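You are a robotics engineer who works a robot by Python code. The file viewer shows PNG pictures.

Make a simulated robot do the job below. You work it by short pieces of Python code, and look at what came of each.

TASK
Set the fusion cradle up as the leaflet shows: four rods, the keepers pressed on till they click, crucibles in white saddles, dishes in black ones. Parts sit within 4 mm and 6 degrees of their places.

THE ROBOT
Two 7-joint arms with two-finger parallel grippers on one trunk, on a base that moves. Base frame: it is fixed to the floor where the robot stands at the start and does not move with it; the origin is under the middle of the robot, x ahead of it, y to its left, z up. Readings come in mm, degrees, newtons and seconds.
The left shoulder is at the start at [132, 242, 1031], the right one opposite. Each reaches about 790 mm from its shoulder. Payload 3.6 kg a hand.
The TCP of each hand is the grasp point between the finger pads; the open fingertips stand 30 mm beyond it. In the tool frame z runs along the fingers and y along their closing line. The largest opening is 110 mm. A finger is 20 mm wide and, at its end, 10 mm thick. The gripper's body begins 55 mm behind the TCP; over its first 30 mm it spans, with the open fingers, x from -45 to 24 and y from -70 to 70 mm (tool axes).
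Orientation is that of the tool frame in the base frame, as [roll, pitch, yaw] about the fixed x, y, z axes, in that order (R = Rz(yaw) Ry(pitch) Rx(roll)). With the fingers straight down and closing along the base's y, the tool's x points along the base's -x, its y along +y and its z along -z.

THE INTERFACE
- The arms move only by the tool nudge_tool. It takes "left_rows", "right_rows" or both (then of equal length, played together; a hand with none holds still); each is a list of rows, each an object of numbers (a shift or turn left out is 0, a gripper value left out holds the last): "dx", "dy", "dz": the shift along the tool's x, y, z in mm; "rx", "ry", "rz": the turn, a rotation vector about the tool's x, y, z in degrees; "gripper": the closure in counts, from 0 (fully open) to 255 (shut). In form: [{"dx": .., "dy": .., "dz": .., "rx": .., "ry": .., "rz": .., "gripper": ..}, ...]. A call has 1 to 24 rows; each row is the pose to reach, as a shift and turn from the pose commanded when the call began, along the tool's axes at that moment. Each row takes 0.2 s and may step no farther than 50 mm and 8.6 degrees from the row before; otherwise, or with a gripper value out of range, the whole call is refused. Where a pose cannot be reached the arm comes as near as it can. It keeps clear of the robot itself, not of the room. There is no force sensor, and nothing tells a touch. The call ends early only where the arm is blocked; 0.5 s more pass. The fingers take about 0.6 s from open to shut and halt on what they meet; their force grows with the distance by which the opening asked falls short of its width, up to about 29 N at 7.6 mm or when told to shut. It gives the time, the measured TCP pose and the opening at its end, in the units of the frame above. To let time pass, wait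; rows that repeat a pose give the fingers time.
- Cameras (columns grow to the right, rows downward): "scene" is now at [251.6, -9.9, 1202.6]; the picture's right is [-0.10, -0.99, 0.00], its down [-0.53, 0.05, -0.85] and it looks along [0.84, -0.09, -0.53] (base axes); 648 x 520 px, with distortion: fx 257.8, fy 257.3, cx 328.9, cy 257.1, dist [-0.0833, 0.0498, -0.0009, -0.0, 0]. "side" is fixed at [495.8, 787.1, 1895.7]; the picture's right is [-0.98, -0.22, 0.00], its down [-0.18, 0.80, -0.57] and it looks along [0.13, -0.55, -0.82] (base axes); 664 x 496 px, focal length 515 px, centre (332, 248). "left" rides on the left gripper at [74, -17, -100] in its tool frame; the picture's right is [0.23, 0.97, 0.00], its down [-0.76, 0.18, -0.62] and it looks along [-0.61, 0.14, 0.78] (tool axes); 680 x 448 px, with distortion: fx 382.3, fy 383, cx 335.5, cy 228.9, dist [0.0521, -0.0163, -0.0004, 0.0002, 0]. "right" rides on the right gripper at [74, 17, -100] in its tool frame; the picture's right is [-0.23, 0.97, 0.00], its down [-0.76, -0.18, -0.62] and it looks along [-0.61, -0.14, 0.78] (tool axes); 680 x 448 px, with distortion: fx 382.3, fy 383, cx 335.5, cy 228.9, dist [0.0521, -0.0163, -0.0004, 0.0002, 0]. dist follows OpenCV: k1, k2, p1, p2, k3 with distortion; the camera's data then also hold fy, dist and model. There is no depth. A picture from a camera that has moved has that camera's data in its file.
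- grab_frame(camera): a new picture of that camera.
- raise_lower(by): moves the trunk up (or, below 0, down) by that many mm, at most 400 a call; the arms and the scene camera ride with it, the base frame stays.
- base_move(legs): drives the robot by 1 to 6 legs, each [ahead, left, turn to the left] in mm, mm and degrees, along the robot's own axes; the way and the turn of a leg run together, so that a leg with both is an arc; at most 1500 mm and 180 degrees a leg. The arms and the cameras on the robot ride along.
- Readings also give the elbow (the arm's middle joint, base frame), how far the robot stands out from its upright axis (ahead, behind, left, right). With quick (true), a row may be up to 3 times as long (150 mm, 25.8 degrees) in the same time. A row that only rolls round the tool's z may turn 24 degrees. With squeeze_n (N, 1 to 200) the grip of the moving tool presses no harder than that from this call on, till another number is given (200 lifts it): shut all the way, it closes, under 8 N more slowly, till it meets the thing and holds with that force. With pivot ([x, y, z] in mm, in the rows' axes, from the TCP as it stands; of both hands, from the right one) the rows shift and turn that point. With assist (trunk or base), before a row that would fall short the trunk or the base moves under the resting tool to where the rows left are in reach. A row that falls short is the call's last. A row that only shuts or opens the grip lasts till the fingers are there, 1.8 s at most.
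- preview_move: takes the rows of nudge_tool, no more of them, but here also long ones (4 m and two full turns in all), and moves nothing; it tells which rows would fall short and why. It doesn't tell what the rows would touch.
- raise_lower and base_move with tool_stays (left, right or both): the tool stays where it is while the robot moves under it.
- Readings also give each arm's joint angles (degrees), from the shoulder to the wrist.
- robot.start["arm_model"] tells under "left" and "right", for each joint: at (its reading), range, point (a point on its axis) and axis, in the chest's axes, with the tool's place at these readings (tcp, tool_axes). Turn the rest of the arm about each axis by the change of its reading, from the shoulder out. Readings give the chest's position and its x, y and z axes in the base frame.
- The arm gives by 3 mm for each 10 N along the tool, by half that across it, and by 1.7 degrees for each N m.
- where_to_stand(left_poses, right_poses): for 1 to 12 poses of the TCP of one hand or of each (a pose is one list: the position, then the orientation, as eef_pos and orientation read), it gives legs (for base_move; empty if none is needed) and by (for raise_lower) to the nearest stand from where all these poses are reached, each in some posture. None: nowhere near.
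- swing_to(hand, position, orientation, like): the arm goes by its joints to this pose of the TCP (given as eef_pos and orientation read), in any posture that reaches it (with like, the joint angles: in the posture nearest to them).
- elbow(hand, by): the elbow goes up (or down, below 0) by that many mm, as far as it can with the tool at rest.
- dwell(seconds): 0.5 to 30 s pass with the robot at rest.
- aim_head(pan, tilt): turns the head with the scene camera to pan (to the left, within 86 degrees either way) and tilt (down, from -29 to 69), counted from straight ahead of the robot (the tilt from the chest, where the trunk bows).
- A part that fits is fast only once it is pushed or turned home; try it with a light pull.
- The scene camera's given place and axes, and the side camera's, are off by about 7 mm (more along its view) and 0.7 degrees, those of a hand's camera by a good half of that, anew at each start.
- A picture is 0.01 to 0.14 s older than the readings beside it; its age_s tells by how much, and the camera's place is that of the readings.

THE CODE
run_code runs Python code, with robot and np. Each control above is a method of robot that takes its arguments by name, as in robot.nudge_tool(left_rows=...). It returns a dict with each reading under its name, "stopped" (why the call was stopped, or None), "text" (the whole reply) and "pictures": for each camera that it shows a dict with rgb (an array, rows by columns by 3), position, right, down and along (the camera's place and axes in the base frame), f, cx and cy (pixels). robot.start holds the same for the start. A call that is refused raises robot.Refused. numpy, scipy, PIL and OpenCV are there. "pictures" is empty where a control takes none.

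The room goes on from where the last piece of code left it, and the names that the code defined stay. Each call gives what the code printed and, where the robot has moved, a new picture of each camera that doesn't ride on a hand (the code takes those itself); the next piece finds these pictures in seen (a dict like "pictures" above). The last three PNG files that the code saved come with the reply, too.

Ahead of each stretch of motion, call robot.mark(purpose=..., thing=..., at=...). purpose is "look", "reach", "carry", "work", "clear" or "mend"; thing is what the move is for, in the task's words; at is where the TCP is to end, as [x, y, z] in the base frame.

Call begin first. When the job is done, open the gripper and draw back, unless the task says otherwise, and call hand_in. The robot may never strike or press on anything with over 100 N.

Request:
begin()

```text
The code runs in /workdir/runs/start0.
time: 0.0
left_eef_pos: [375.1, 170.0, 1191.3]
left_orientation: [-179.9, -0.1, -179.7]
left_width: 109.9
left_joint angles: [162.7, 37.8, -89.0, 99.4, -99.9, 149.7, -167.9]
left_elbow: [284.4, 410.2, 1245.0]
right_eef_pos: [312.7, -157.2, 1225.2]
right_orientation: [-180.0, -0.1, 180.0]
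right_width: 110.2
right_joint angles: [167.9, 35.9, -82.8, 99.6, -97.1, 157.2, -165.4]
right_elbow: [263.2, -400.8, 1262.1]
trunk travel left (down, up): [-150.0, 613.0]
robot x, y, heading: [-0.8, 1.5, -0.0]
stands out: [426.0, 270.0, 474.0, 468.0]
chest position: [113.2, 0.5, 1036.6]
chest axes: [[0.9497, 0.0, -0.3131], [0.0, 1.0, 0.0], [0.3131, 0.0, 0.9497]]
head pan, tilt: [-5.9, 31.8]
at 0 s; pictures: scene, side
```

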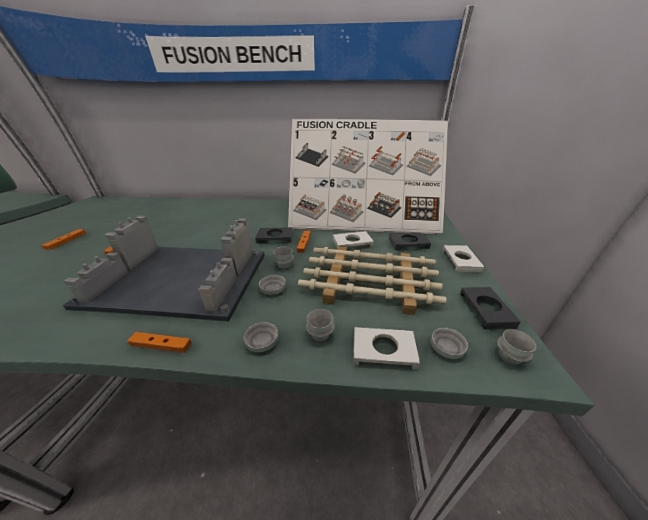

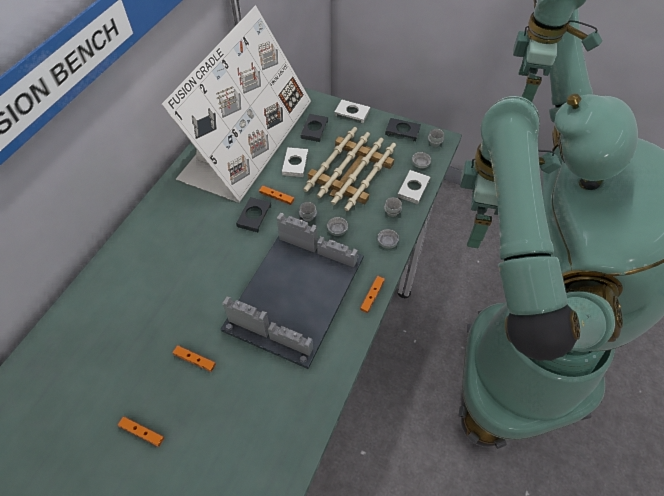

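```python
import cv2, json
from PIL import Image
print(robot.start.keys())
print({k:v for k,v in robot.start.items() if k not in ('pictures','text')})
for k,p in robot.start['pictures'].items():
    print(k,{a:b for a,b in p.items() if a!='rgb'})
def save(name,img,box=None,s=1):
    if box is not None:
        img=img[box[1]:box[3],box[0]:box[2]]
    if s!=1: img=cv2.resize(img,None,fx=s,fy=s,interpolation=cv2.INTER_CUBIC)
    Image.fromarray(img).save(name)
P0=robot.start['pictures']
save('a.png',P0['scene']['rgb'],(280,110,460,240),6)
r=robot.grab_frame(camera='left'); L=r['pictures']['left']
r=robot.grab_frame(camera='right'); R=r['pictures']['right']
save('b.png',L['rgb']);save('c.png',R['rgb'])
print({a:b for a,b in L.items() if a!='rgb'})
```

```text
dict_keys(['stopped', 'text', 'time', 'left_eef_pos', 'left_orientation', 'left_width', 'left_joint angles', 'left_elbow', 'right_eef_pos', 'right_orientation', 'right_width', 'right_joint angles', 'right_elbow', 'trunk travel left (down, up)', 'robot x, y, heading', 'stands out', 'chest position', 'chest axes', 'head pan, tilt', 'pictures', 'arm_model'])
{'stopped': None, 'time': 0.0, 'left_eef_pos': [375.1, 170.0, 1191.3], 'left_orientation': [-179.9, -0.1, -179.7], 'left_width': 109.9, 'left_joint angles': [162.7, 37.8, -89.0, 99.4, -99.9, 149.7, -167.9], 'left_elbow': [284.4, 410.2, 1245.0], 'right_eef_pos': [312.7, -157.2, 1225.2], 'right_orientation': [-180.0, -0.1, 180.0], 'right_width': 110.2, 'right_joint angles': [167.9, 35.9, -82.8, 99.6, -97.1, 157.2, -165.4], 'right_elbow': [263.2, -400.8, 1262.1], 'trunk travel left (down, up)': [-150.0, 613.0], 'robot x, y, heading': [-0.8, 1.5, -0.0], 'stands out': [426.0, 270.0, 474.0, 468.0], 'chest position': [113.2, 0.5, 1036.6], 'chest axes': [[0.9497, 0.0, -0.3131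], [0.0, 1.0, 0.0], [0.3131, 0.0, 0.9497]], 'head pan, tilt': [-5.9, 31.8], 'arm_model': {'left': {'at': [162.75, 37.79, -88.96, 99.37, -99.95, 149.65, -167.9], 'range': [[-66.0, 170.0], [-23.0, 147.0], [-147.0, 147.0], [2.0, 144.0], [-164.0, 164.0], [-164.0, 164.0], [-172.0, 172.0]], 'point': [[19.3, 173.7, 0.1], [19.3, 241.7, 0.1], [41.2, 299.1, 70.8], [97.1, 409.8, 252.9], [116.0, 342.7, 319.8], [140.3, 170.5, 409.8], [157.4, 170.4, 357.6]], 'axis': [[0.0, -1.0, 0.0], [-0.9552, 0.0, 0.296], [-0.234, -0.6128, -0.7548], [0.9583, -0.0143, -0.2854], [-0.1238, 0.8793, -0.4598], [0.0144, 0.8479, 0.5299], [-0.3122, 0.0015, 0.95]], 'slides': [False, False, False, False, False, False, False], 'tcp': [199.6, 170.2, 229.3], 'tool_axes': [[-0.95, -0.0029, -0.3122], [-0.0023, 1.0, -0.0023], [0.3122, -0.0015, -0.95]]}, 'right': {'at': [167.91, 35.9, -82.77, 99.59, -97.14, 157.21, -165.37], 'range': [[-66.0, 170.0], [-23.0, 147.0], [-147.0, 147.0], [2.0, 144.0], [-164.0, 164.0], [-164.0, 164.0], [-172.0, 172.0]], 'point': [[19.3, -173.7, 0.1], [19.3, -241.7, 0.1], [35.2, -296.6, 74.3], [72.1, -401.2, 264.6], [74.2, -332.2, 332.2], [68.4, -157.9, 421.3], [85.6, -157.9, 369.1]], 'axis': [[0.0, -1.0, 0.0], [0.9779, 0.0, -0.2089], [0.1692, -0.5864, 0.7921], [-0.9856, -0.102, 0.1351], [-0.0297, 0.89, 0.455], [-0.0519, 0.838, -0.5432], [0.3125, 0.0004, -0.9499]], 'slides': [False, False, False, False, False, False, False], 'tcp': [127.8, -157.8, 240.8], 'tool_axes': [[-0.9499, -0.0005, -0.3125], [-0.0006, 1.0, 0.0003], [0.3125, 0.0004, -0.9499]]}}}
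scene {'position': array([ 251.6,   -9.9, 1202.6]), 'right': array([-1.029e-01, -9.947e-01,  1.000e-04]), 'down': array([-0.5253,  0.0543, -0.8492]), 'along': array([ 0.8447, -0.0874, -0.5281]), 'f': 257.8, 'cx': 328.9, 'cy': 257.1, 'fy': 257.3, 'dist': array([-0.0833,  0.0498, -0.0009, -0.    ,  0.    ]), 'model': 'radial', 'age_s': 0.043}
right {'position': array([ 234.8, -140.6, 1324.8]), 'right': array([0.2268, 0.974 , 0.0012]), 'down': array([ 0.7619, -0.1782,  0.6228]), 'along': array([ 0.6068, -0.1404, -0.7824]), 'f': 382.3, 'cx': 335.5, 'cy': 228.9, 'fy': 383.0, 'dist': array([ 0.0521, -0.0163, -0.0004,  0.0002,  0.    ]), 'model': 'radial', 'age_s': 0.024}
left {'position': array([ 302.1,  153.7, 1292.2]), 'right': array([-2.289e-01,  9.735e-01,  4.000e-04]), 'down': array([0.762 , 0.1789, 0.6225]), 'along': array([ 0.6059,  0.1428, -0.7826]), 'f': 382.3, 'cx': 335.5, 'cy': 228.9, 'fy': 383.0, 'dist': array([ 0.0521, -0.0163, -0.0004,  0.0002,  0.    ]), 'model': 'radial', 'age_s': 0.03}
side {'position': array([ 495.8,  787.1, 1895.7]), 'right': array([-0.9751, -0.2217,  0.    ]), 'down': array([-0.1825,  0.8029, -0.5675]), 'along': array([ 0.1258, -0.5534, -0.8233]), 'f': 515.2, 'cx': 332.0, 'cy': 248.0, 'age_s': 0.068}
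{'position': array([ 302.1,  153.7, 1292.2]), 'right': array([-2.289e-01,  9.735e-01,  4.000e-04]), 'down': array([0.762 , 0.1789, 0.6225]), 'along': array([ 0.6059,  0.1428, -0.7826]), 'f': 382.3, 'cx': 335.5, 'cy': 228.9, 'fy': 383.0, 'dist': array([ 0.0521, -0.0163, -0.0004,  0.0002,  0.    ]), 'model': 'radial', 'age_s': 0.03}
at 0 s; pictures: a.png, b.png, c.png
```

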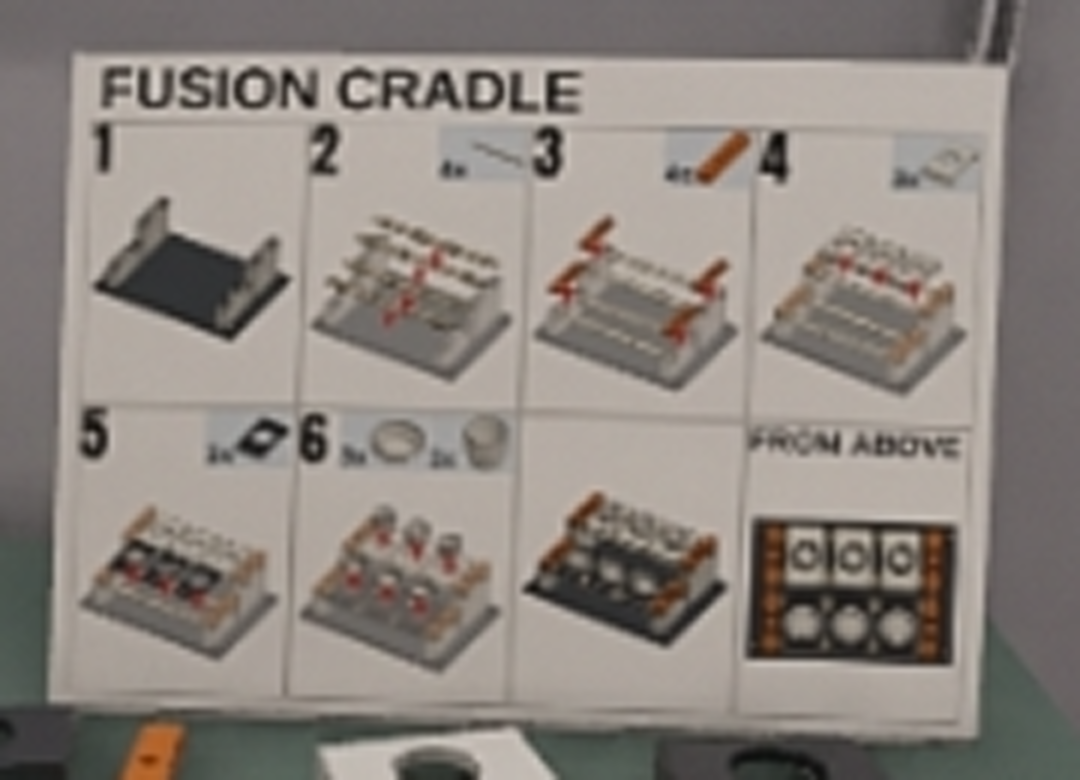

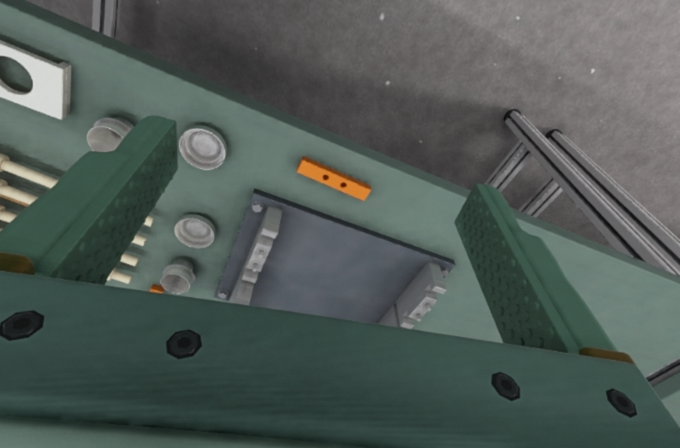

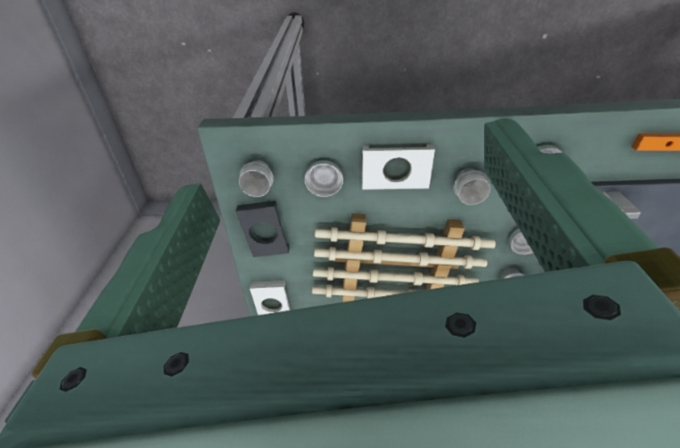

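```python
save('a.png',P0['scene']['rgb'],(30,200,300,370),5)
save('b.png',P0['scene']['rgb'],(230,210,560,390),4)
save('c.png',P0['side']['rgb'],(200,80,460,380),4)
```

```text
at 0 s; pictures: a.png, b.png, c.png
```

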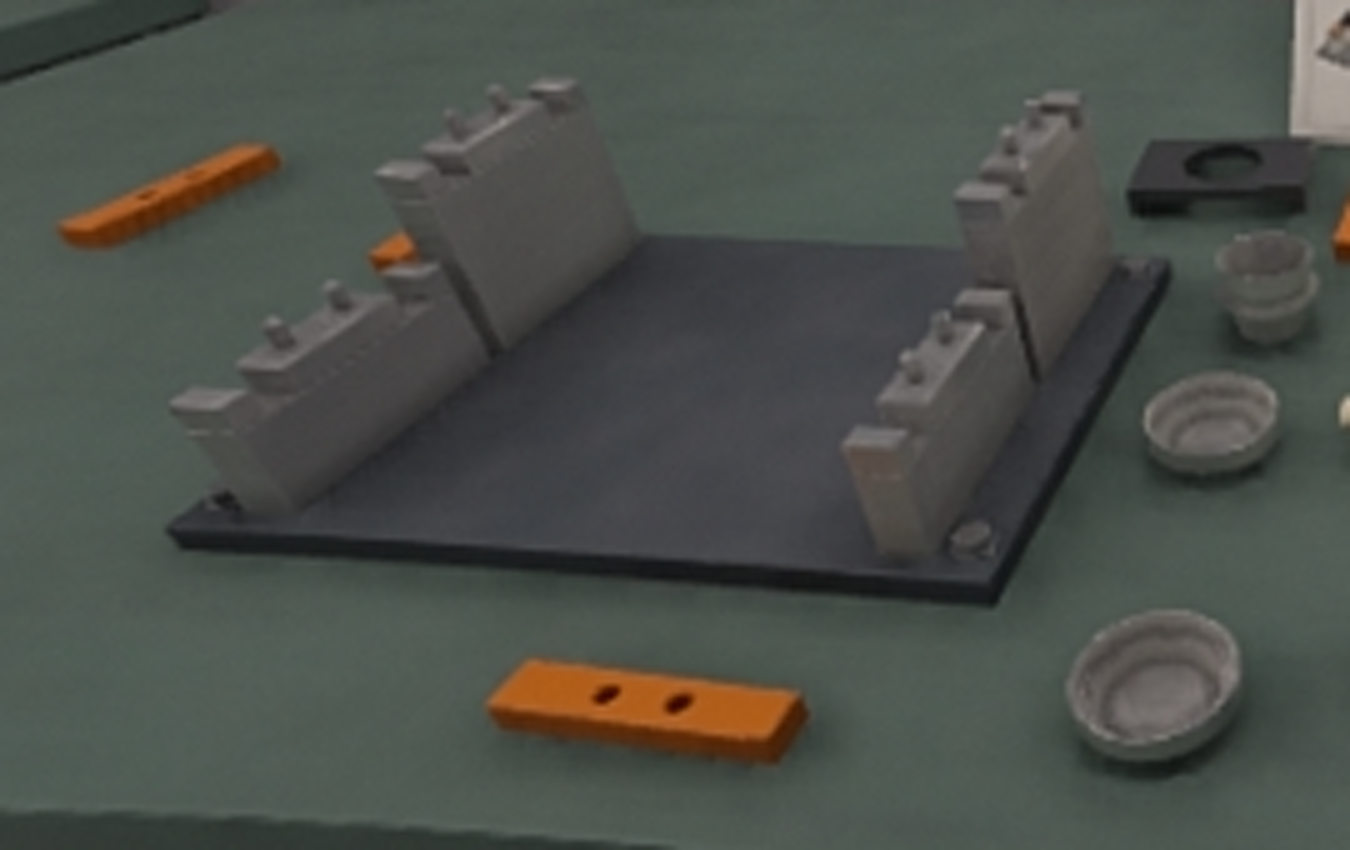

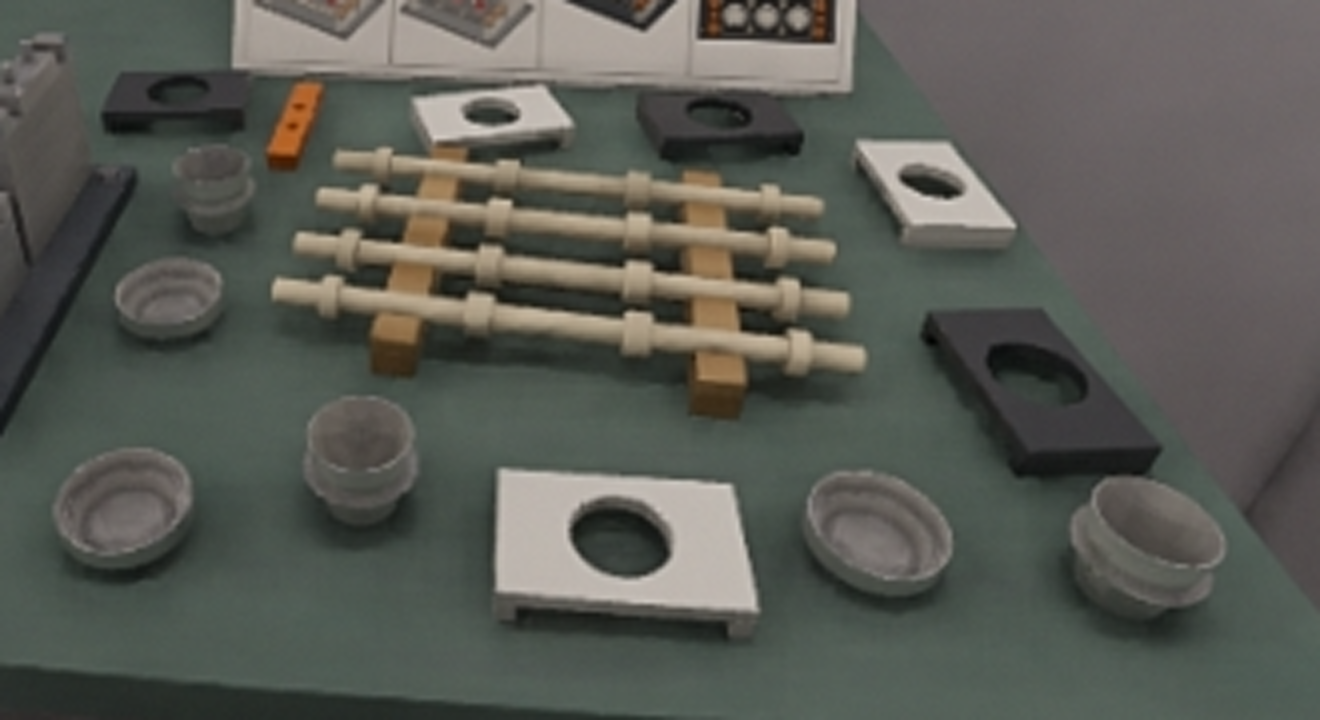

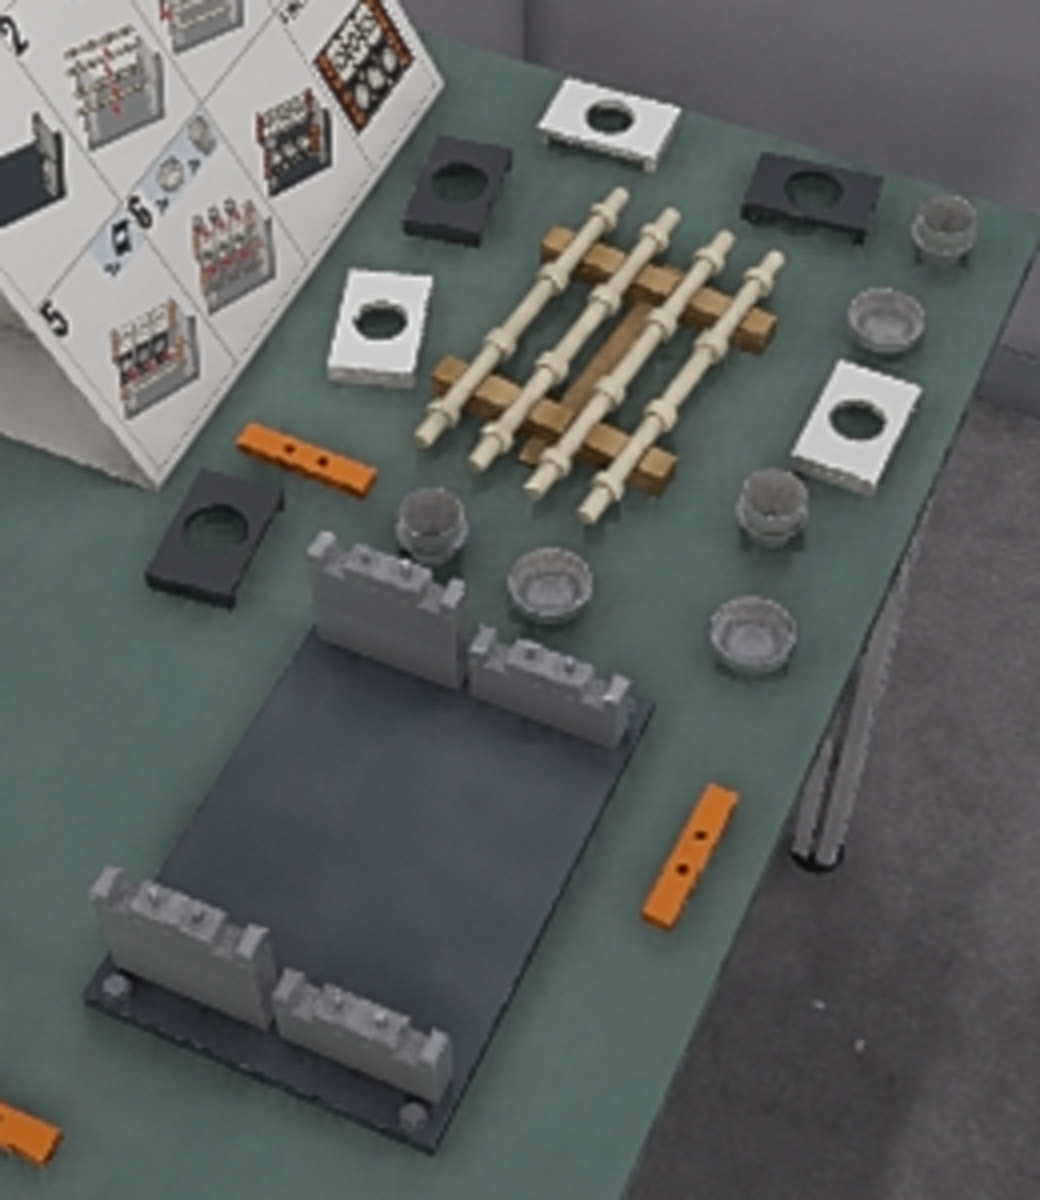

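```python
from scipy.spatial.transform import Rotation as Rot
from scipy.optimize import least_squares
np.set_printoptions(precision=1,suppress=True,linewidth=150)
def Kd(p):
    K=np.array([[p['f'],0,p['cx']],[0,p.get('fy',p['f']),p['cy']],[0,0,1.]])
    d=np.array(p.get('dist',np.zeros(5)),float)
    return K,d
def Rc(p):
    M=np.array([p['right'],p['down'],p['along']],float).T
    U,_,V=np.linalg.svd(M); return U@V
def ray(p,u,v):
    K,d=Kd(p)
    n=cv2.undistortPointsIter(np.array([[[u,v]]],float),K,d,None,None,(3,50,1e-9))[0,0]
    r=Rc(p)@np.array([n[0],n[1],1]); return np.array(p['position'],float),r/np.linalg.norm(r)
def proj(p,X):
    X=np.atleast_2d(np.array(X,float)); K,d=Kd(p)
    c=(X-np.array(p['position']))@Rc(p)
    uv,_=cv2.projectPoints(c.reshape(-1,1,3),np.zeros(3),np.zeros(3),K,d)
    uv=uv[:,0]
    return uv if len(uv)>1 else uv[0]
def onz(p,u,v,z):
    o,r=ray(p,u,v); return o+r*(z-o[2])/r[2]
def tri(obs):
    A=np.zeros((3,3));b=np.zeros(3);rs=[]
    for p,u,v in obs:
        o,r=ray(p,u,v);M=np.eye(3)-np.outer(r,r);A+=M;b+=M@o;rs.append((o,M))
    X=np.linalg.solve(A,b)
    return X,np.array([np.linalg.norm(M@(X-o)) for o,M in rs])
def zp(x,y,box,s): # zoomed px to px
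    return ((x+.5)/s-.5+box[0],(y+.5)/s-.5+box[1])
S=P0['scene'];D=P0['side']
A=lambda x,y:(S,*zp(x,y,(30,200),5))
B=lambda x,y:(S,*zp(x,y,(230,210),4))
C=lambda x,y:(D,*zp(x,y,(200,80),4))
pts={'plate FR':[A(997,583),C(655,703)],'plate FL':[A(168,527),C(435,1143)],
'keeper h1':[A(606,694),C(682,869)],'keeper h2':[A(679,703),C(701,835)],
'pegRL1':[A(911,356),C(571,661)],'pegRL2':[A(942,317),C(532,649)],
'pegRH1':[A(1008,131),C(406,564)],'pegRH2':[A(1035,104),C(365,551)],
'pegLL1':[A(274,322),C(382,1017)],'pegLL2':[A(335,287),C(339,1001)],
'pegLH1':[A(456,115),C(198,910)],'pegLH2':[A(497,92),C(155,894)],
'W1':[B(621,536),C(857,420)],'W2':[B(491,111),C(381,320)],'W3':[B(931,181),C(609,117)],
'B1':[B(1037,373),C(814,188)],'B2':[B(718,112),C(459,183)],'B3':[B(179,89),C(216,528)],
'rod1L':[B(274,290),C(588,517)],'rod1R':[B(866,359),C(777,257)],
'rod4L':[B(334,159),C(424,440)],'rod4R':[B(823,207),C(622,192)],
'cruc1':[B(361,433),C(774,497)],'cruc2':[B(1157,522),C(945,219)],'cruc3':[B(212,165),C(432,514)],
'dish1':[B(124,502),C(753,630)],'dish2':[B(878,526),C(886,316)],'dish3':[B(169,291),C(550,580)],
'k2h1':[B(293,127),C(322,461)],'k2h2':[B(299,107),C(290,449)]}
for k,o in pts.items():
    X,e=tri(o);print(k,X,e)
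```

```text
plate FR [571.6 122.2 898.9] [1. 1.]
plate FL [626.4 414.3 902.7] [4.5 4.5]
keeper h1 [534.5 229.4 900.7] [3.1 3.1]
keeper h2 [528.4 205.6 900.8] [2.7 2.7]
pegRL1 [617.  147.2 961.1] [1.6 1.6]
pegRL2 [640.3 143.3 960.7] [1.1 1.1]
pegRH1 [714.4 128.9 997.3] [1.7 1.7]
pegRH2 [739.3 124.2 996.8] [1.1 1.1]
pegLL1 [661.4 378.5 961.8] [3. 3.]
pegLL2 [684.9 374.4 961.2] [2.6 2.6]
pegLH1 [758.3 359.  997.1] [2.8 2.8]
pegLH2 [781.6 355.5 997.3] [3. 3.]
W1 [ 486.6 -115.5  905. ] [1. 1.]
W2 [ 803.2 -125.6  912.2] [1.4 1.4]
W3 [ 697.5 -354.7  911.4] [1.3 1.3]
B1 [ 544.6 -316.1  910.1] [1.1 1.1]
B2 [ 784.6 -262.9  913.7] [1. 1.]
B3 [854.6  66.3 912.6] [2.3 2.3]
rod1L [636.1   6.7 912.5] [1.5 1.5]
rod1R [ 559.1 -243.5  911.9] [0.1 0.1]
rod4L [748.2 -27.3 916.3] [1.9 1.9]
rod4R [ 672.6 -277.5  915.2] [0.9 0.9]
cruc1 [527.8 -25.3 924.5] [0.5 0.5]
cruc2 [ 453.3 -292.6  924.3] [0.8 0.8]
cruc3 [725.9  38.1 928.9] [1.3 1.3]
dish1 [523.3  63.1 904.1] [2.6 2.6]
dish2 [ 480.1 -211.   904.4] [1.2 1.2]
dish3 [648.5  56.  907.2] [2.5 2.5]
k2h1 [809.   -5.2 905.3] [2.2 2.2]
k2h2 [831.   -9.2 907.1] [1.8 1.8]
at 0 s; pictures: none, as the robot has not moved
```

```python
def ortho(p,z,xr,yr,s=2):
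    # top view: image right = -y, image up = +x
    xs=np.arange(xr[1],xr[0],-1/s);ys=np.arange(yr[1],yr[0],-1/s)
    X,Y=np.meshgrid(xs,ys,indexing='ij')
    K,d=Kd(p);c=(np.stack([X,Y,np.full_like(X,z)],-1)-np.array(p['position']))@Rc(p)
    x=c[...,0]/c[...,2];y=c[...,1]/c[...,2];r2=x*x+y*y
    k=1+d[0]*r2+d[1]*r2*r2
    xd=x*k+2*d[2]*x*y+d[3]*(r2+2*x*x);yd=y*k+d[2]*(r2+2*y*y)+2*d[3]*x*y
    u=K[0,0]*xd+K[0,2];v=K[1,1]*yd+K[1,2]
    bad=(c[...,2]<=0)|(r2>3);u[bad]=-10
    return cv2.remap(p['rgb'],u.astype('f4'),v.astype('f4'),cv2.INTER_CUBIC)
def grid(img,xr,yr,s,step=50):
    img=img.copy()
    for x in range(int(np.ceil(xr[0]/step))*step,int(xr[1]),step):
        r=int(round((xr[1]-x)*s));img[r:r+1,::4]=(255,255,0);cv2.putText(img,str(x),(2,r-2),0,.4,(255,255,0),1)
    for y in range(int(np.ceil(yr[0]/step))*step,int(yr[1]),step):
        c=int(round((yr[1]-y)*s));img[::4,c:c+1]=(255,255,0);cv2.putText(img,str(y),(c+2,12),0,.4,(255,255,0),1)
    return img
xr=(380,1000);yr=(-450,800)
save('a.png',grid(ortho(D,903,xr,yr,1.2),xr,yr,1.2))
save('b.png',grid(ortho(S,903,xr,yr,1.2),xr,yr,1.2))
for u,v in [(194,357),(141,431)]: print(onz(D,u,v,903))
for L_,R_ in [([[640,260,950,180,0,169],[750,240,990,180,0,169],[760,360,990,180,0,169]],[[600,-120,915,180,0,169],[710,-150,915,180,0,169],[750,240,990,180,0,169]]),
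  (None,[[855,66,915,180,0,169],[800,-125,915,180,0,169],[785,-262,915,180,0,169],[453,-292,915,180,0,169]])]:
    kw={}
    if L_:kw['left_poses']=L_
    if R_:kw['right_poses']=R_
    print(robot.where_to_stand(**kw)['text'])
```

```text
[862.4 446.  903. ]
[905.  606.9 903. ]
legs: [[225.0, 225.0, 0.0]]
by: 0.0
legs: [[225.0, 150.0, 0.0], [0.0, 0.0, 15.0]]
by: 0.0
at 0 s; pictures: scene, side, a.png, b.png
```

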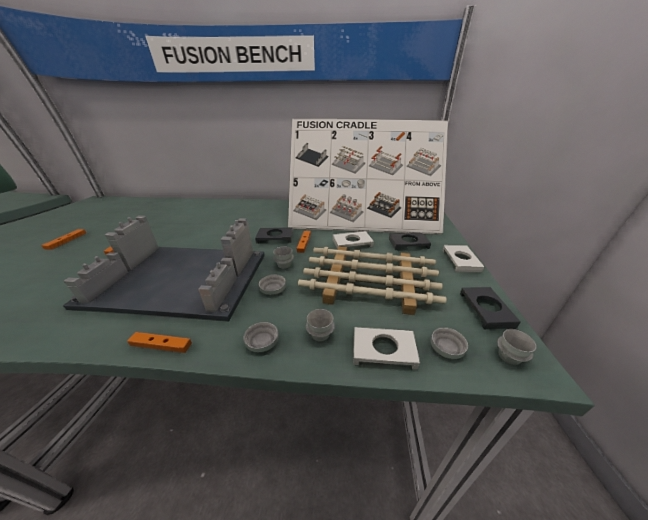

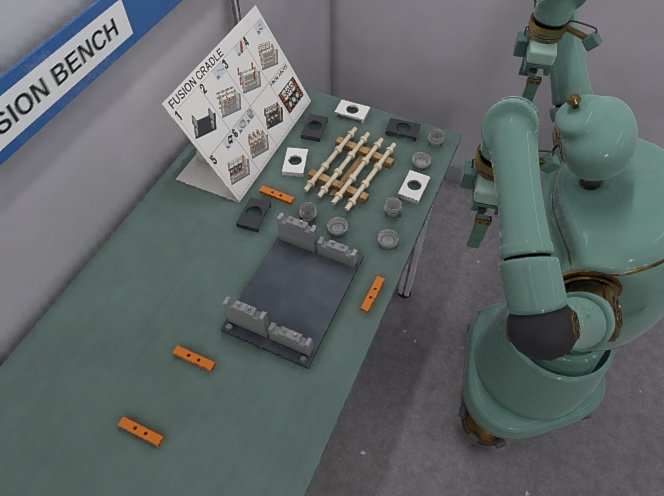

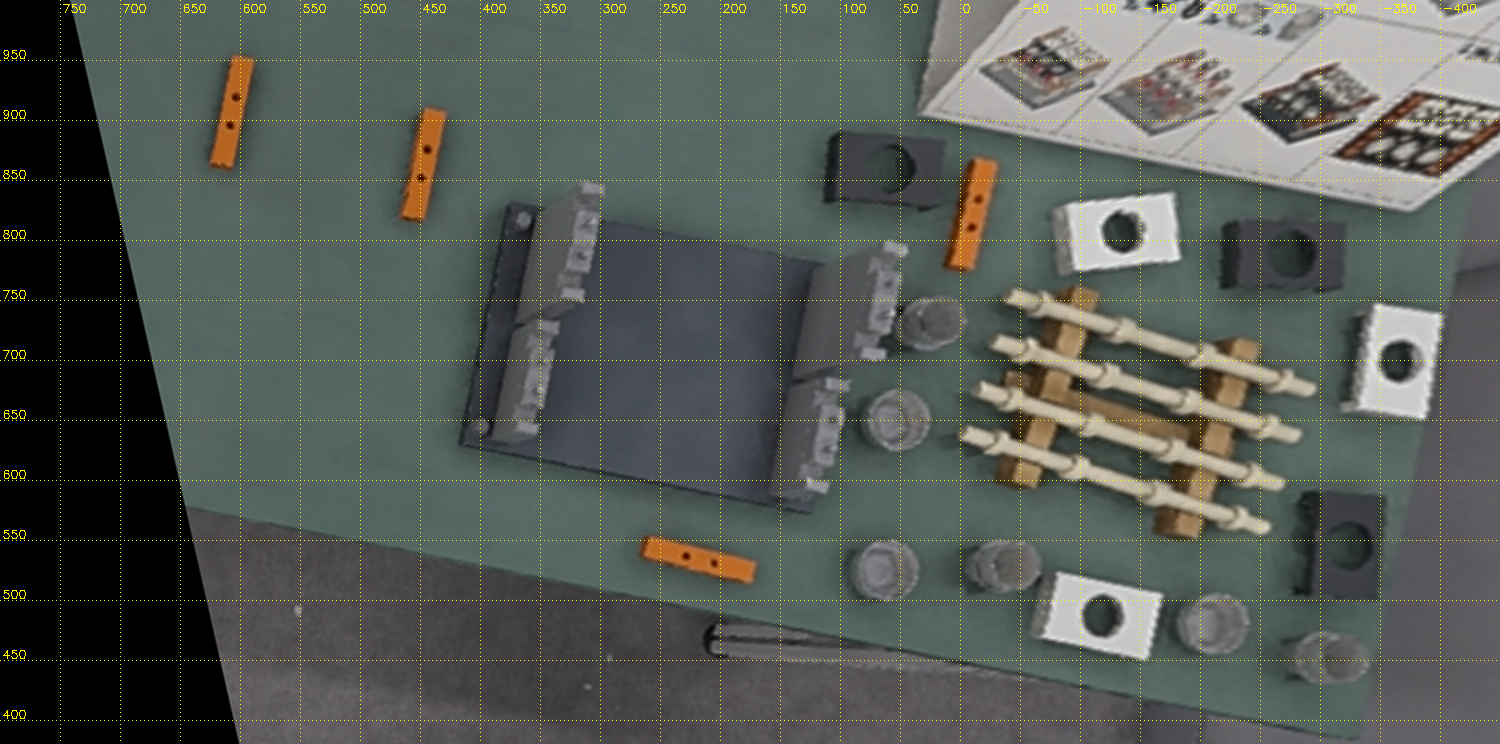

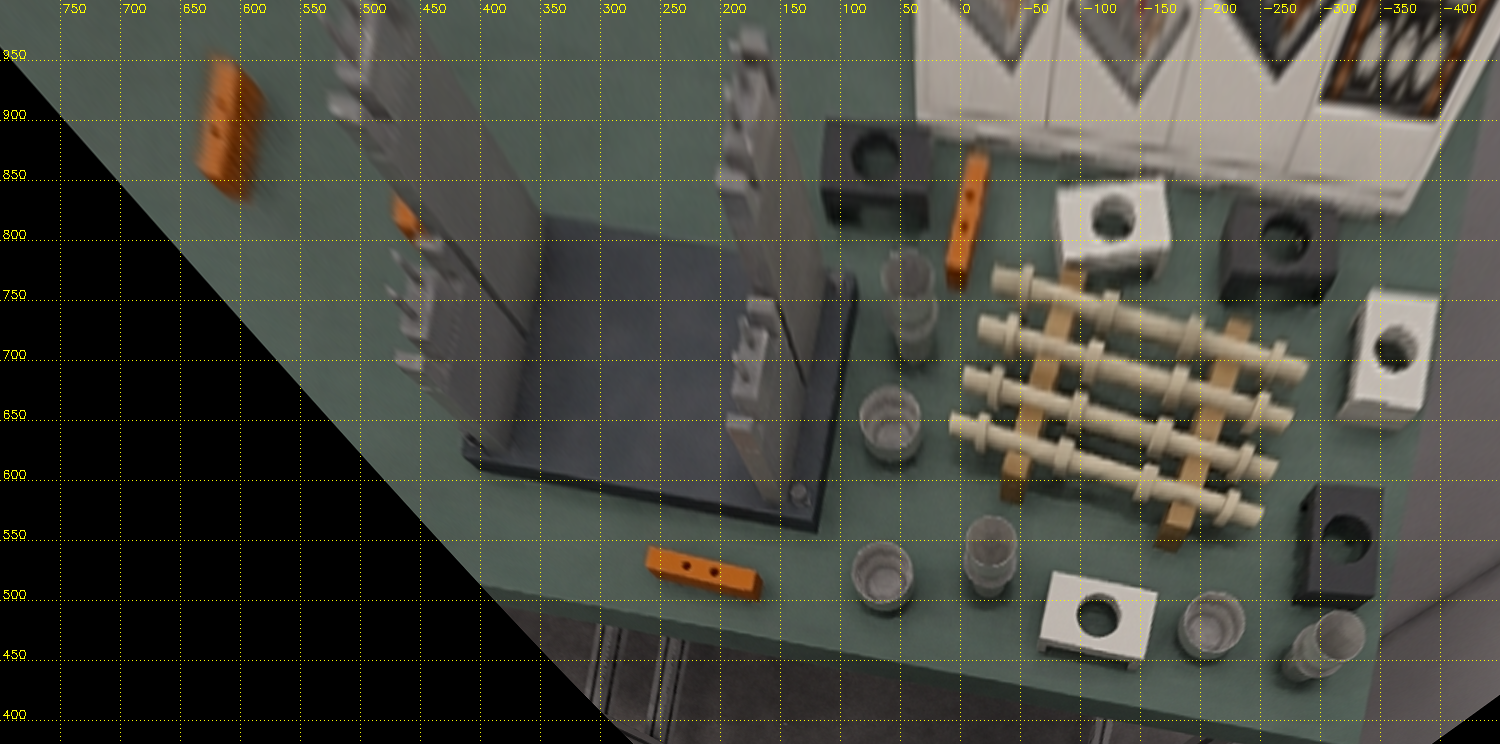

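```python
save('a.png',D['rgb'],(380,0,664,496),3)
save('b.png',np.clip(S['rgb'].astype(float)*1.8,0,255).astype('u1'),(0,350,648,520),2)
print('foot side',onz(D,404,295,0),onz(D,404,295,30))
print('left foot scene',onz(S,60,505,0),'left cam',onz(L,512,115,0),onz(L,553,135,0), 'right cam',onz(R,293,18,0))
print('wheel',onz(D,483,440,0),onz(D,463,415,0))
for z in (100,200,300): print(z,onz(D,465,370,z),onz(D,485,310,z),onz(D,475,410,z))
```

```text
foot side [ 437.1 -320.1    0. ] [ 438.  -302.6   30. ]
left foot scene [662.3 874.8   0. ] left cam [674.9 868.    0. ] [ 710.2 1046.2    0. ] right cam [ 434.2 -318.5    0. ]
wheel [ 78.1 202.4   0. ] [154.6 129.3   0. ]
100 [178.7  -1.3 100. ] [ 121.7 -265.4  100. ] [133.3 137.4 100. ]
200 [196.3  42.6 200. ] [ 142.6 -206.8  200. ] [153.5 173.6 200. ]
300 [214.   86.5 300. ] [ 163.4 -148.2  300. ] [173.7 209.7 300. ]
at 0 s; pictures: a.png, b.png
```

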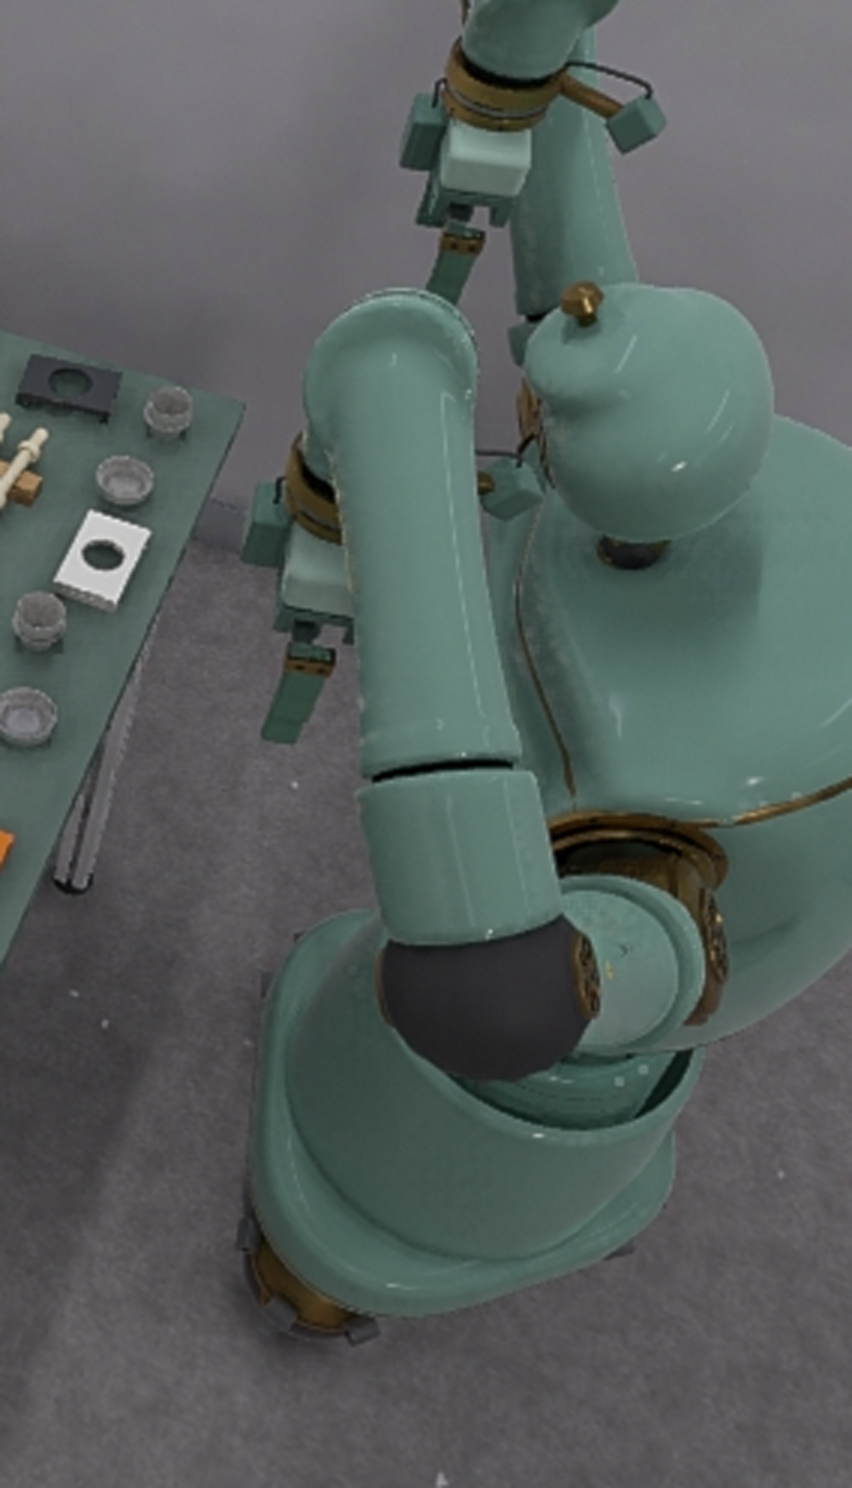

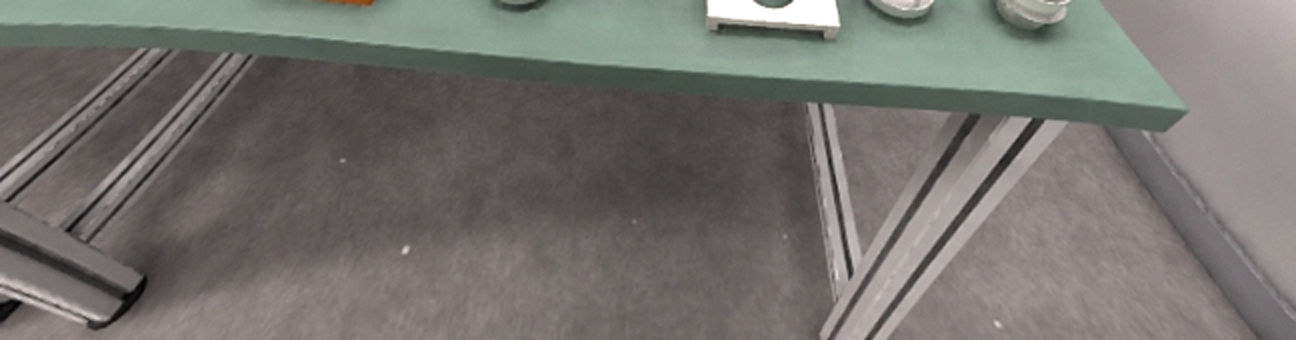

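```python
AM=robot.start['arm_model']
def rotv(a,t):
    a=np.array(a,float);a/=np.linalg.norm(a);Kx=np.array([[0,-a[2],a[1]],[a[2],0,-a[0]],[-a[1],a[0],0]])
    return np.eye(3)+np.sin(t)*Kx+(1-np.cos(t))*Kx@Kx
def fk(h,q,full=False):
    m=AM[h];Rr=np.eye(3);t=np.zeros(3);ax=[];pt=[]
    for i in range(7):
        p=np.array(m['point'][i]);a=np.array(m['axis'][i])
        ax.append(Rr@a);pt.append(Rr@p+t)
        Ri=rotv(a,np.radians(q[i]-m['at'][i]))
        t=t+Rr@(p-Ri@p);Rr=Rr@Ri
    P=Rr@np.array(m['tcp'])+t;T=Rr@np.array(m['tool_axes']).T
    return (P,T,np.array(ax),np.array(pt)) if full else (P,T)
def Rrpy(o): return Rot.from_euler('xyz',o,degrees=True).as_matrix()
def rpy(M): return Rot.from_matrix(M).as_euler('xyz',degrees=True)
st=robot.start
Cp=np.array(st['chest position']);Ca=np.array(st['chest axes']).T
for h in('left','right'):
    P,T=fk(h,st[h+'_joint angles']);print(Cp+Ca@P,rpy(Ca@T))
def ik(h,P,T,q0,it=60,center=0.0):
    rng=np.array(AM[h]['range']);q=np.array(q0,float)
    for k in range(it):
        p,t,ax,pt=fk(h,q,True)
        e=np.r_[P-p,200*Rot.from_matrix(T@t.T).as_rotvec()]
        J=np.vstack([np.cross(ax,p-pt).T,200*ax.T])
        n=np.linalg.norm(e)
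        if n<0.3 and (center==0 or k>it-10): break
        if n>60:e*=60/n
        m=np.minimum(q-rng[:,0],rng[:,1]-q)
        w=np.clip(m/20,0.05,1)
        Jw=J*w
        Ji=(Jw.T@np.linalg.inv(Jw@Jw.T+25*np.eye(6)))*w[:,None]
        dq=np.degrees(Ji@e)
        if center and k<it-15:
            g=np.exp(-(q-rng[:,0])/15)-np.exp(-(rng[:,1]-q)/15)
            dq+=center*(g-np.linalg.pinv(J)@J@g)
        q=np.clip(q+dq,rng[:,0],rng[:,1])
    p,t,ax,pt=fk(h,q,True)
    return q,np.linalg.norm(np.r_[P-p,200*Rot.from_matrix(T@t.T).as_rotvec()]),pt[3]
def down(yaw): return Rrpy([180,0,yaw])
def test(h,loc,yaw,q0=None,dz=0):
    # loc in robot frame
    P=Ca.T@(np.array(loc)-Cp-[0,0,dz]);T=Ca.T@down(yaw)
    q=np.array(AM[h]['at']) if q0 is None else q0
    p0,t0=fk(h,q);rv=Rot.from_matrix(T@t0.T).as_rotvec()
    for s in np.linspace(.1,1,10):
        q,e,el=ik(h,p0+(P-p0)*s,Rot.from_rotvec(rv*s).as_matrix()@t0,q,25,20)
    q,e,el=ik(h,P,T,q,60,20)
    return q,e,Cp+Ca@el+[0,0,dz]
u0,v0=170,310
for nm,h,u,v,z in [('rod1','right',609,-3,935),('rod4','right',726,-15,935),('lo','right',556,379,970),('hi','right',725,379,1010),('hiL','right',690,451,1020),('B2','right',820,-110,930),('W3','right',752,-217,930),('cr2','right',500,-202,940),('K1','right',480,313,925),('K1','left',480,313,925),('K4','left',774,767,925),('hiL','left',690,497,1020),('loR','left',591,261,980)]:
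    for yaw in (90,180,270):
        q,e,el=test(h,[u-u0,v-v0,z],yaw if yaw!=90 and yaw!=270 else (90.1 if yaw==90 else 269.9))
        print(nm,h,yaw,q,round(e,1),el)
```

```text
[ 374.4  170.8 1191.4] [-179.9   -0.2 -179.8]
[ 310.  -157.3 1225.1] [ 180.    -0.1 -179.9]
rod1 right 90 [ 123.5   71.4  -87.9  125.  -120.5  125.4  -79.2] 0.0 [ 254.1 -527.5 1065.1]
rod1 right 180 [ 137.    70.9 -103.4  125.  -114.4  118.4 -166.2] 0.0 [ 247.7 -526.8 1086.7]
rod1 right 270 [ 170.    54.2 -147.   138.2 -100.3   76.2 -172. ] 195.8 [ 245.5 -485.  1191.1]
rod4 right 90 [ 125.6   56.8  -96.6   96.7 -120.2  119.4  -90.7] 0.0 [ 318.9 -486.3 1085.7]
rod4 right 180 [ 153.7   48.  -137.6   97.2  -90.    92.  -172. ] 6.0 [ 303.8 -459.7 1174.8]
rod4 right 270 [ 162.9   51.4 -146.3  113.7  -92.1   71.6 -172. ] 258.7 [ 271.2 -474.8 1185.9]
lo right 90 [ 129.6    1.1  -85.   102.5 -103.6  110.1  -23.2] 0.0 [ 421.6 -217.9 1146.9]
lo right 180 [ 130.     1.1  -85.3  102.5 -102.9  109.5 -113. ] 0.0 [ 420.9 -218.1 1148.8]
lo right 270 [ 142.2   22.2  -98.3  105.6  -84.4   80.7 -172. ] 194.1 [ 382.6 -332.2 1194.6]
hi right 90 [ 131.8   -6.1  -93.1   58.8 -108.   120.2  -65.4] 0.0 [ 413.6 -179.  1152.1]
hi right 180 [ 134.1   -6.3  -97.1   58.8 -102.1  116.9 -154.5] 0.0 [ 409.4 -178.1 1161.2]
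hi right 270 [ 160.    31.9 -123.8   90.5  -74.    67.2 -172. ] 353.1 [ 316.2 -385.5 1238.6]
hiL right 90 [ 133.9  -19.3  -91.8   46.9 -107.5  122.7  -64.8] 0.0 [ 388.6 -110.6 1153.4]
hiL right 180 [ 135.4  -19.4  -94.7   46.9 -103.   120.5 -154.1] 0.0 [ 385.8 -110.3 1158.7]
hiL right 270 [ 143.8   29.4  -95.1   81.2  -96.    84.6 -172. ] 389.5 [ 365.6 -369.  1195.2]
B2 right 90 [ 124.2   45.5 -102.9   56.8 -119.   116.7 -118.6] 0.0 [ 363.1 -443.8 1090.1]
B2 right 180 [ 169.4   45.9 -147.    68.   -58.6   74.6 -172. ] 267.2 [ 263.3 -454.1 1219.1]
B2 right 270 [ -26.5  144.2    6.3   87.2  -18.7   15.5 -172. ] 434.1 [ 331.5 -421.2 1191.2]
W3 right 90 [ 127.6   61.9 -103.7   63.6 -124.3  119.9 -129.9] 0.0 [ 296.2 -503.  1081.1]
W3 right 180 [ 155.9   58.8 -147.    77.7  -95.2   90.1 -172. ] 104.5 [ 267.7 -499.8 1143.6]
W3 right 270 [ 163.9   67.9 -147.    94.1  -97.4   77.  -172. ] 369.5 [ 226.2 -524.4 1125.8]
cr2 right 90 [  74.3  116.9  -48.7  120.2 -108.5  111.4 -117.4] 0.0 [  41.5 -529.4 1114.3]
cr2 right 180 [  15.3  128.    -5.5  129.5  -70.7   68.2 -172. ] 187.6 [ 170.3 -488.8 1218.7]
cr2 right 270 [ 170.    82.4 -147.   143.  -140.3  127.2 -172. ] 343.6 [ 180.  -548.4 1069.1]
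K1 right 90 [ 124.7    8.7  -83.6  128.5 -104.8  104.9   -3. ] 0.0 [ 430.5 -260.  1122.5]
K1 right 180 [ 125.     8.8  -83.8  128.5 -104.5  104.5  -92.8] 0.0 [ 430.2 -260.2 1123.7]
K1 right 270 [ 133.1   14.8  -90.7  128.8  -93.7   89.5 -172. ] 49.7 [ 412.1 -292.5 1160.6]
K1 left 90 [ 116.1   12.6  -75.1  130.6 -113.9  112.4 -172. ] 59.4 [ 438.3  282.5 1080.6]
K1 left 180 [ 124.8    9.7  -83.6  129.4 -104.6  104.7  -93. ] 0.0 [ 430.1  266.1 1123. ]
K1 left 270 [ 124.5    9.7  -83.4  129.4 -104.9  105.1   -3.1] 0.0 [ 430.5  266.  1121.6]
K4 left 90 [-37.9 127.8  48.1  69.7 -98.1 102.   67.3] 0.0 [ 315.6  475.3 1130.6]
K4 left 180 [ 159.5   53.9 -143.5   78.6  -80.6   85.2 -172. ] 124.5 [ 273.6  484.1 1170.3]
K4 left 270 [ 125.3   57.1 -101.6   69.7 -122.1  118.  -117.8] 0.0 [ 318.3  488.6 1081.8]
hiL left 90 [ 149.9   61.6 -112.5  109.9  -93.    85.1 -172. ] 290.3 [ 267.7  503.7 1137. ]
hiL left 180 [ 140.7   39.6 -100.4   99.8 -103.9  118.8 -160.8] 0.0 [ 352.6  418.8 1165.4]
hiL left 270 [ 135.    40.1  -92.7   99.8 -111.3  125.5  -72.9] 0.0 [ 362.1  420.7 1145.5]
loR left 90 [ 160.6   29.1 -122.6  106.4  -61.7   62.4 -172. ] 266.8 [ 317.6  372.5 1246.6]
loR left 180 [ 130.5    4.9  -86.6   99.2 -103.6  111.6 -121.1] 0.0 [ 420.8  239.8 1151.2]
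loR left 270 [ 129.9    4.8  -85.9   99.2 -104.6  112.6  -31.4] 0.0 [ 422.1  239.5 1148.1]
at 0 s; pictures: none, as the robot has not moved
```

```python
th=np.radians(-11);U=np.array([np.cos(th),np.sin(th),0]);V=np.array([-np.sin(th),np.cos(th),0]);Z=np.array([0,0,1.])
def W(u,v,z): return u*U+v*V+z*Z
def uvz(X): X=np.array(X,float);return np.stack([X@U,X@V,X[...,2]],-1)
tgt=W(175,335,0)[:2]-np.array([-0.8,1.5])
a=np.radians(5.5);leg=np.array([[np.cos(a),-np.sin(a)],[np.sin(a),np.cos(a)]])@tgt/0.998
print(leg)
robot.mark(purpose='reach',thing='rods',at=list(W(175+312,335-157,1225)))
r=robot.base_move(legs=[[float(leg[0]),float(leg[1]),-11]]);print(r['text'])
r=robot.aim_head(pan=-12,tilt=50);print(r['text'])
S1=robot.grab_frame(camera='scene')['pictures']['scene']
L1=robot.grab_frame(camera='left')['pictures']['left']
R1=robot.grab_frame(camera='right')['pictures']['right']
save('a.png',L1['rgb'],s=2);save('b.png',R1['rgb'],s=2)
```

```text
[207.7 315.9]
time: 3.3
left_eef_pos: [628.6, 390.5, 1191.3]
left_orientation: [-179.9, -0.1, 168.9]
left_width: 109.9
left_joint angles: [162.8, 37.7, -89.0, 99.3, -99.9, 149.7, -167.9]
left_elbow: [586.7, 644.5, 1245.3]
right_eef_pos: [503.5, 81.2, 1224.0]
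right_orientation: [179.9, -0.1, 168.8]
right_width: 110.2
right_joint angles: [168.0, 35.9, -82.8, 99.6, -97.2, 157.3, -165.5]
right_elbow: [408.4, -144.3, 1266.7]
trunk travel left (down, up): [-150.0, 613.0]
robot x, y, heading: [227.2, 298.8, -11.1]
stands out: [426.0, 316.0, 473.0, 469.0]
chest position: [339.3, 274.4, 1037.1]
chest axes: [[0.9318, -0.1842, -0.3128], [0.1941, 0.981, 0.0006], [0.3067, -0.0612, 0.9498]]
head pan, tilt: [-5.9, 31.8]
time: 4.5
left_eef_pos: [628.8, 390.9, 1190.9]
left_orientation: [-179.9, -0.1, 168.9]
left_width: 109.9
left_joint angles: [162.8, 37.7, -89.0, 99.3, -99.9, 149.7, -168.0]
left_elbow: [589.1, 640.5, 1247.4]
right_eef_pos: [503.9, 81.6, 1223.9]
right_orientation: [180.0, -0.1, 168.8]
right_width: 110.2
right_joint angles: [168.0, 35.9, -82.8, 99.6, -97.2, 157.3, -165.5]
right_elbow: [411.1, -151.9, 1267.1]
trunk travel left (down, up): [-150.0, 613.0]
robot x, y, heading: [227.0, 298.6, -11.1]
stands out: [426.0, 316.0, 473.0, 468.0]
chest position: [339.5, 274.7, 1037.0]
chest axes: [[0.9317, -0.1841, -0.3131], [0.1938, 0.981, 0.0], [0.3072, -0.0607, 0.9497]]
head pan, tilt: [-12.1, 50.0]
at 4 s; pictures: scene, side, a.png, b.png
```

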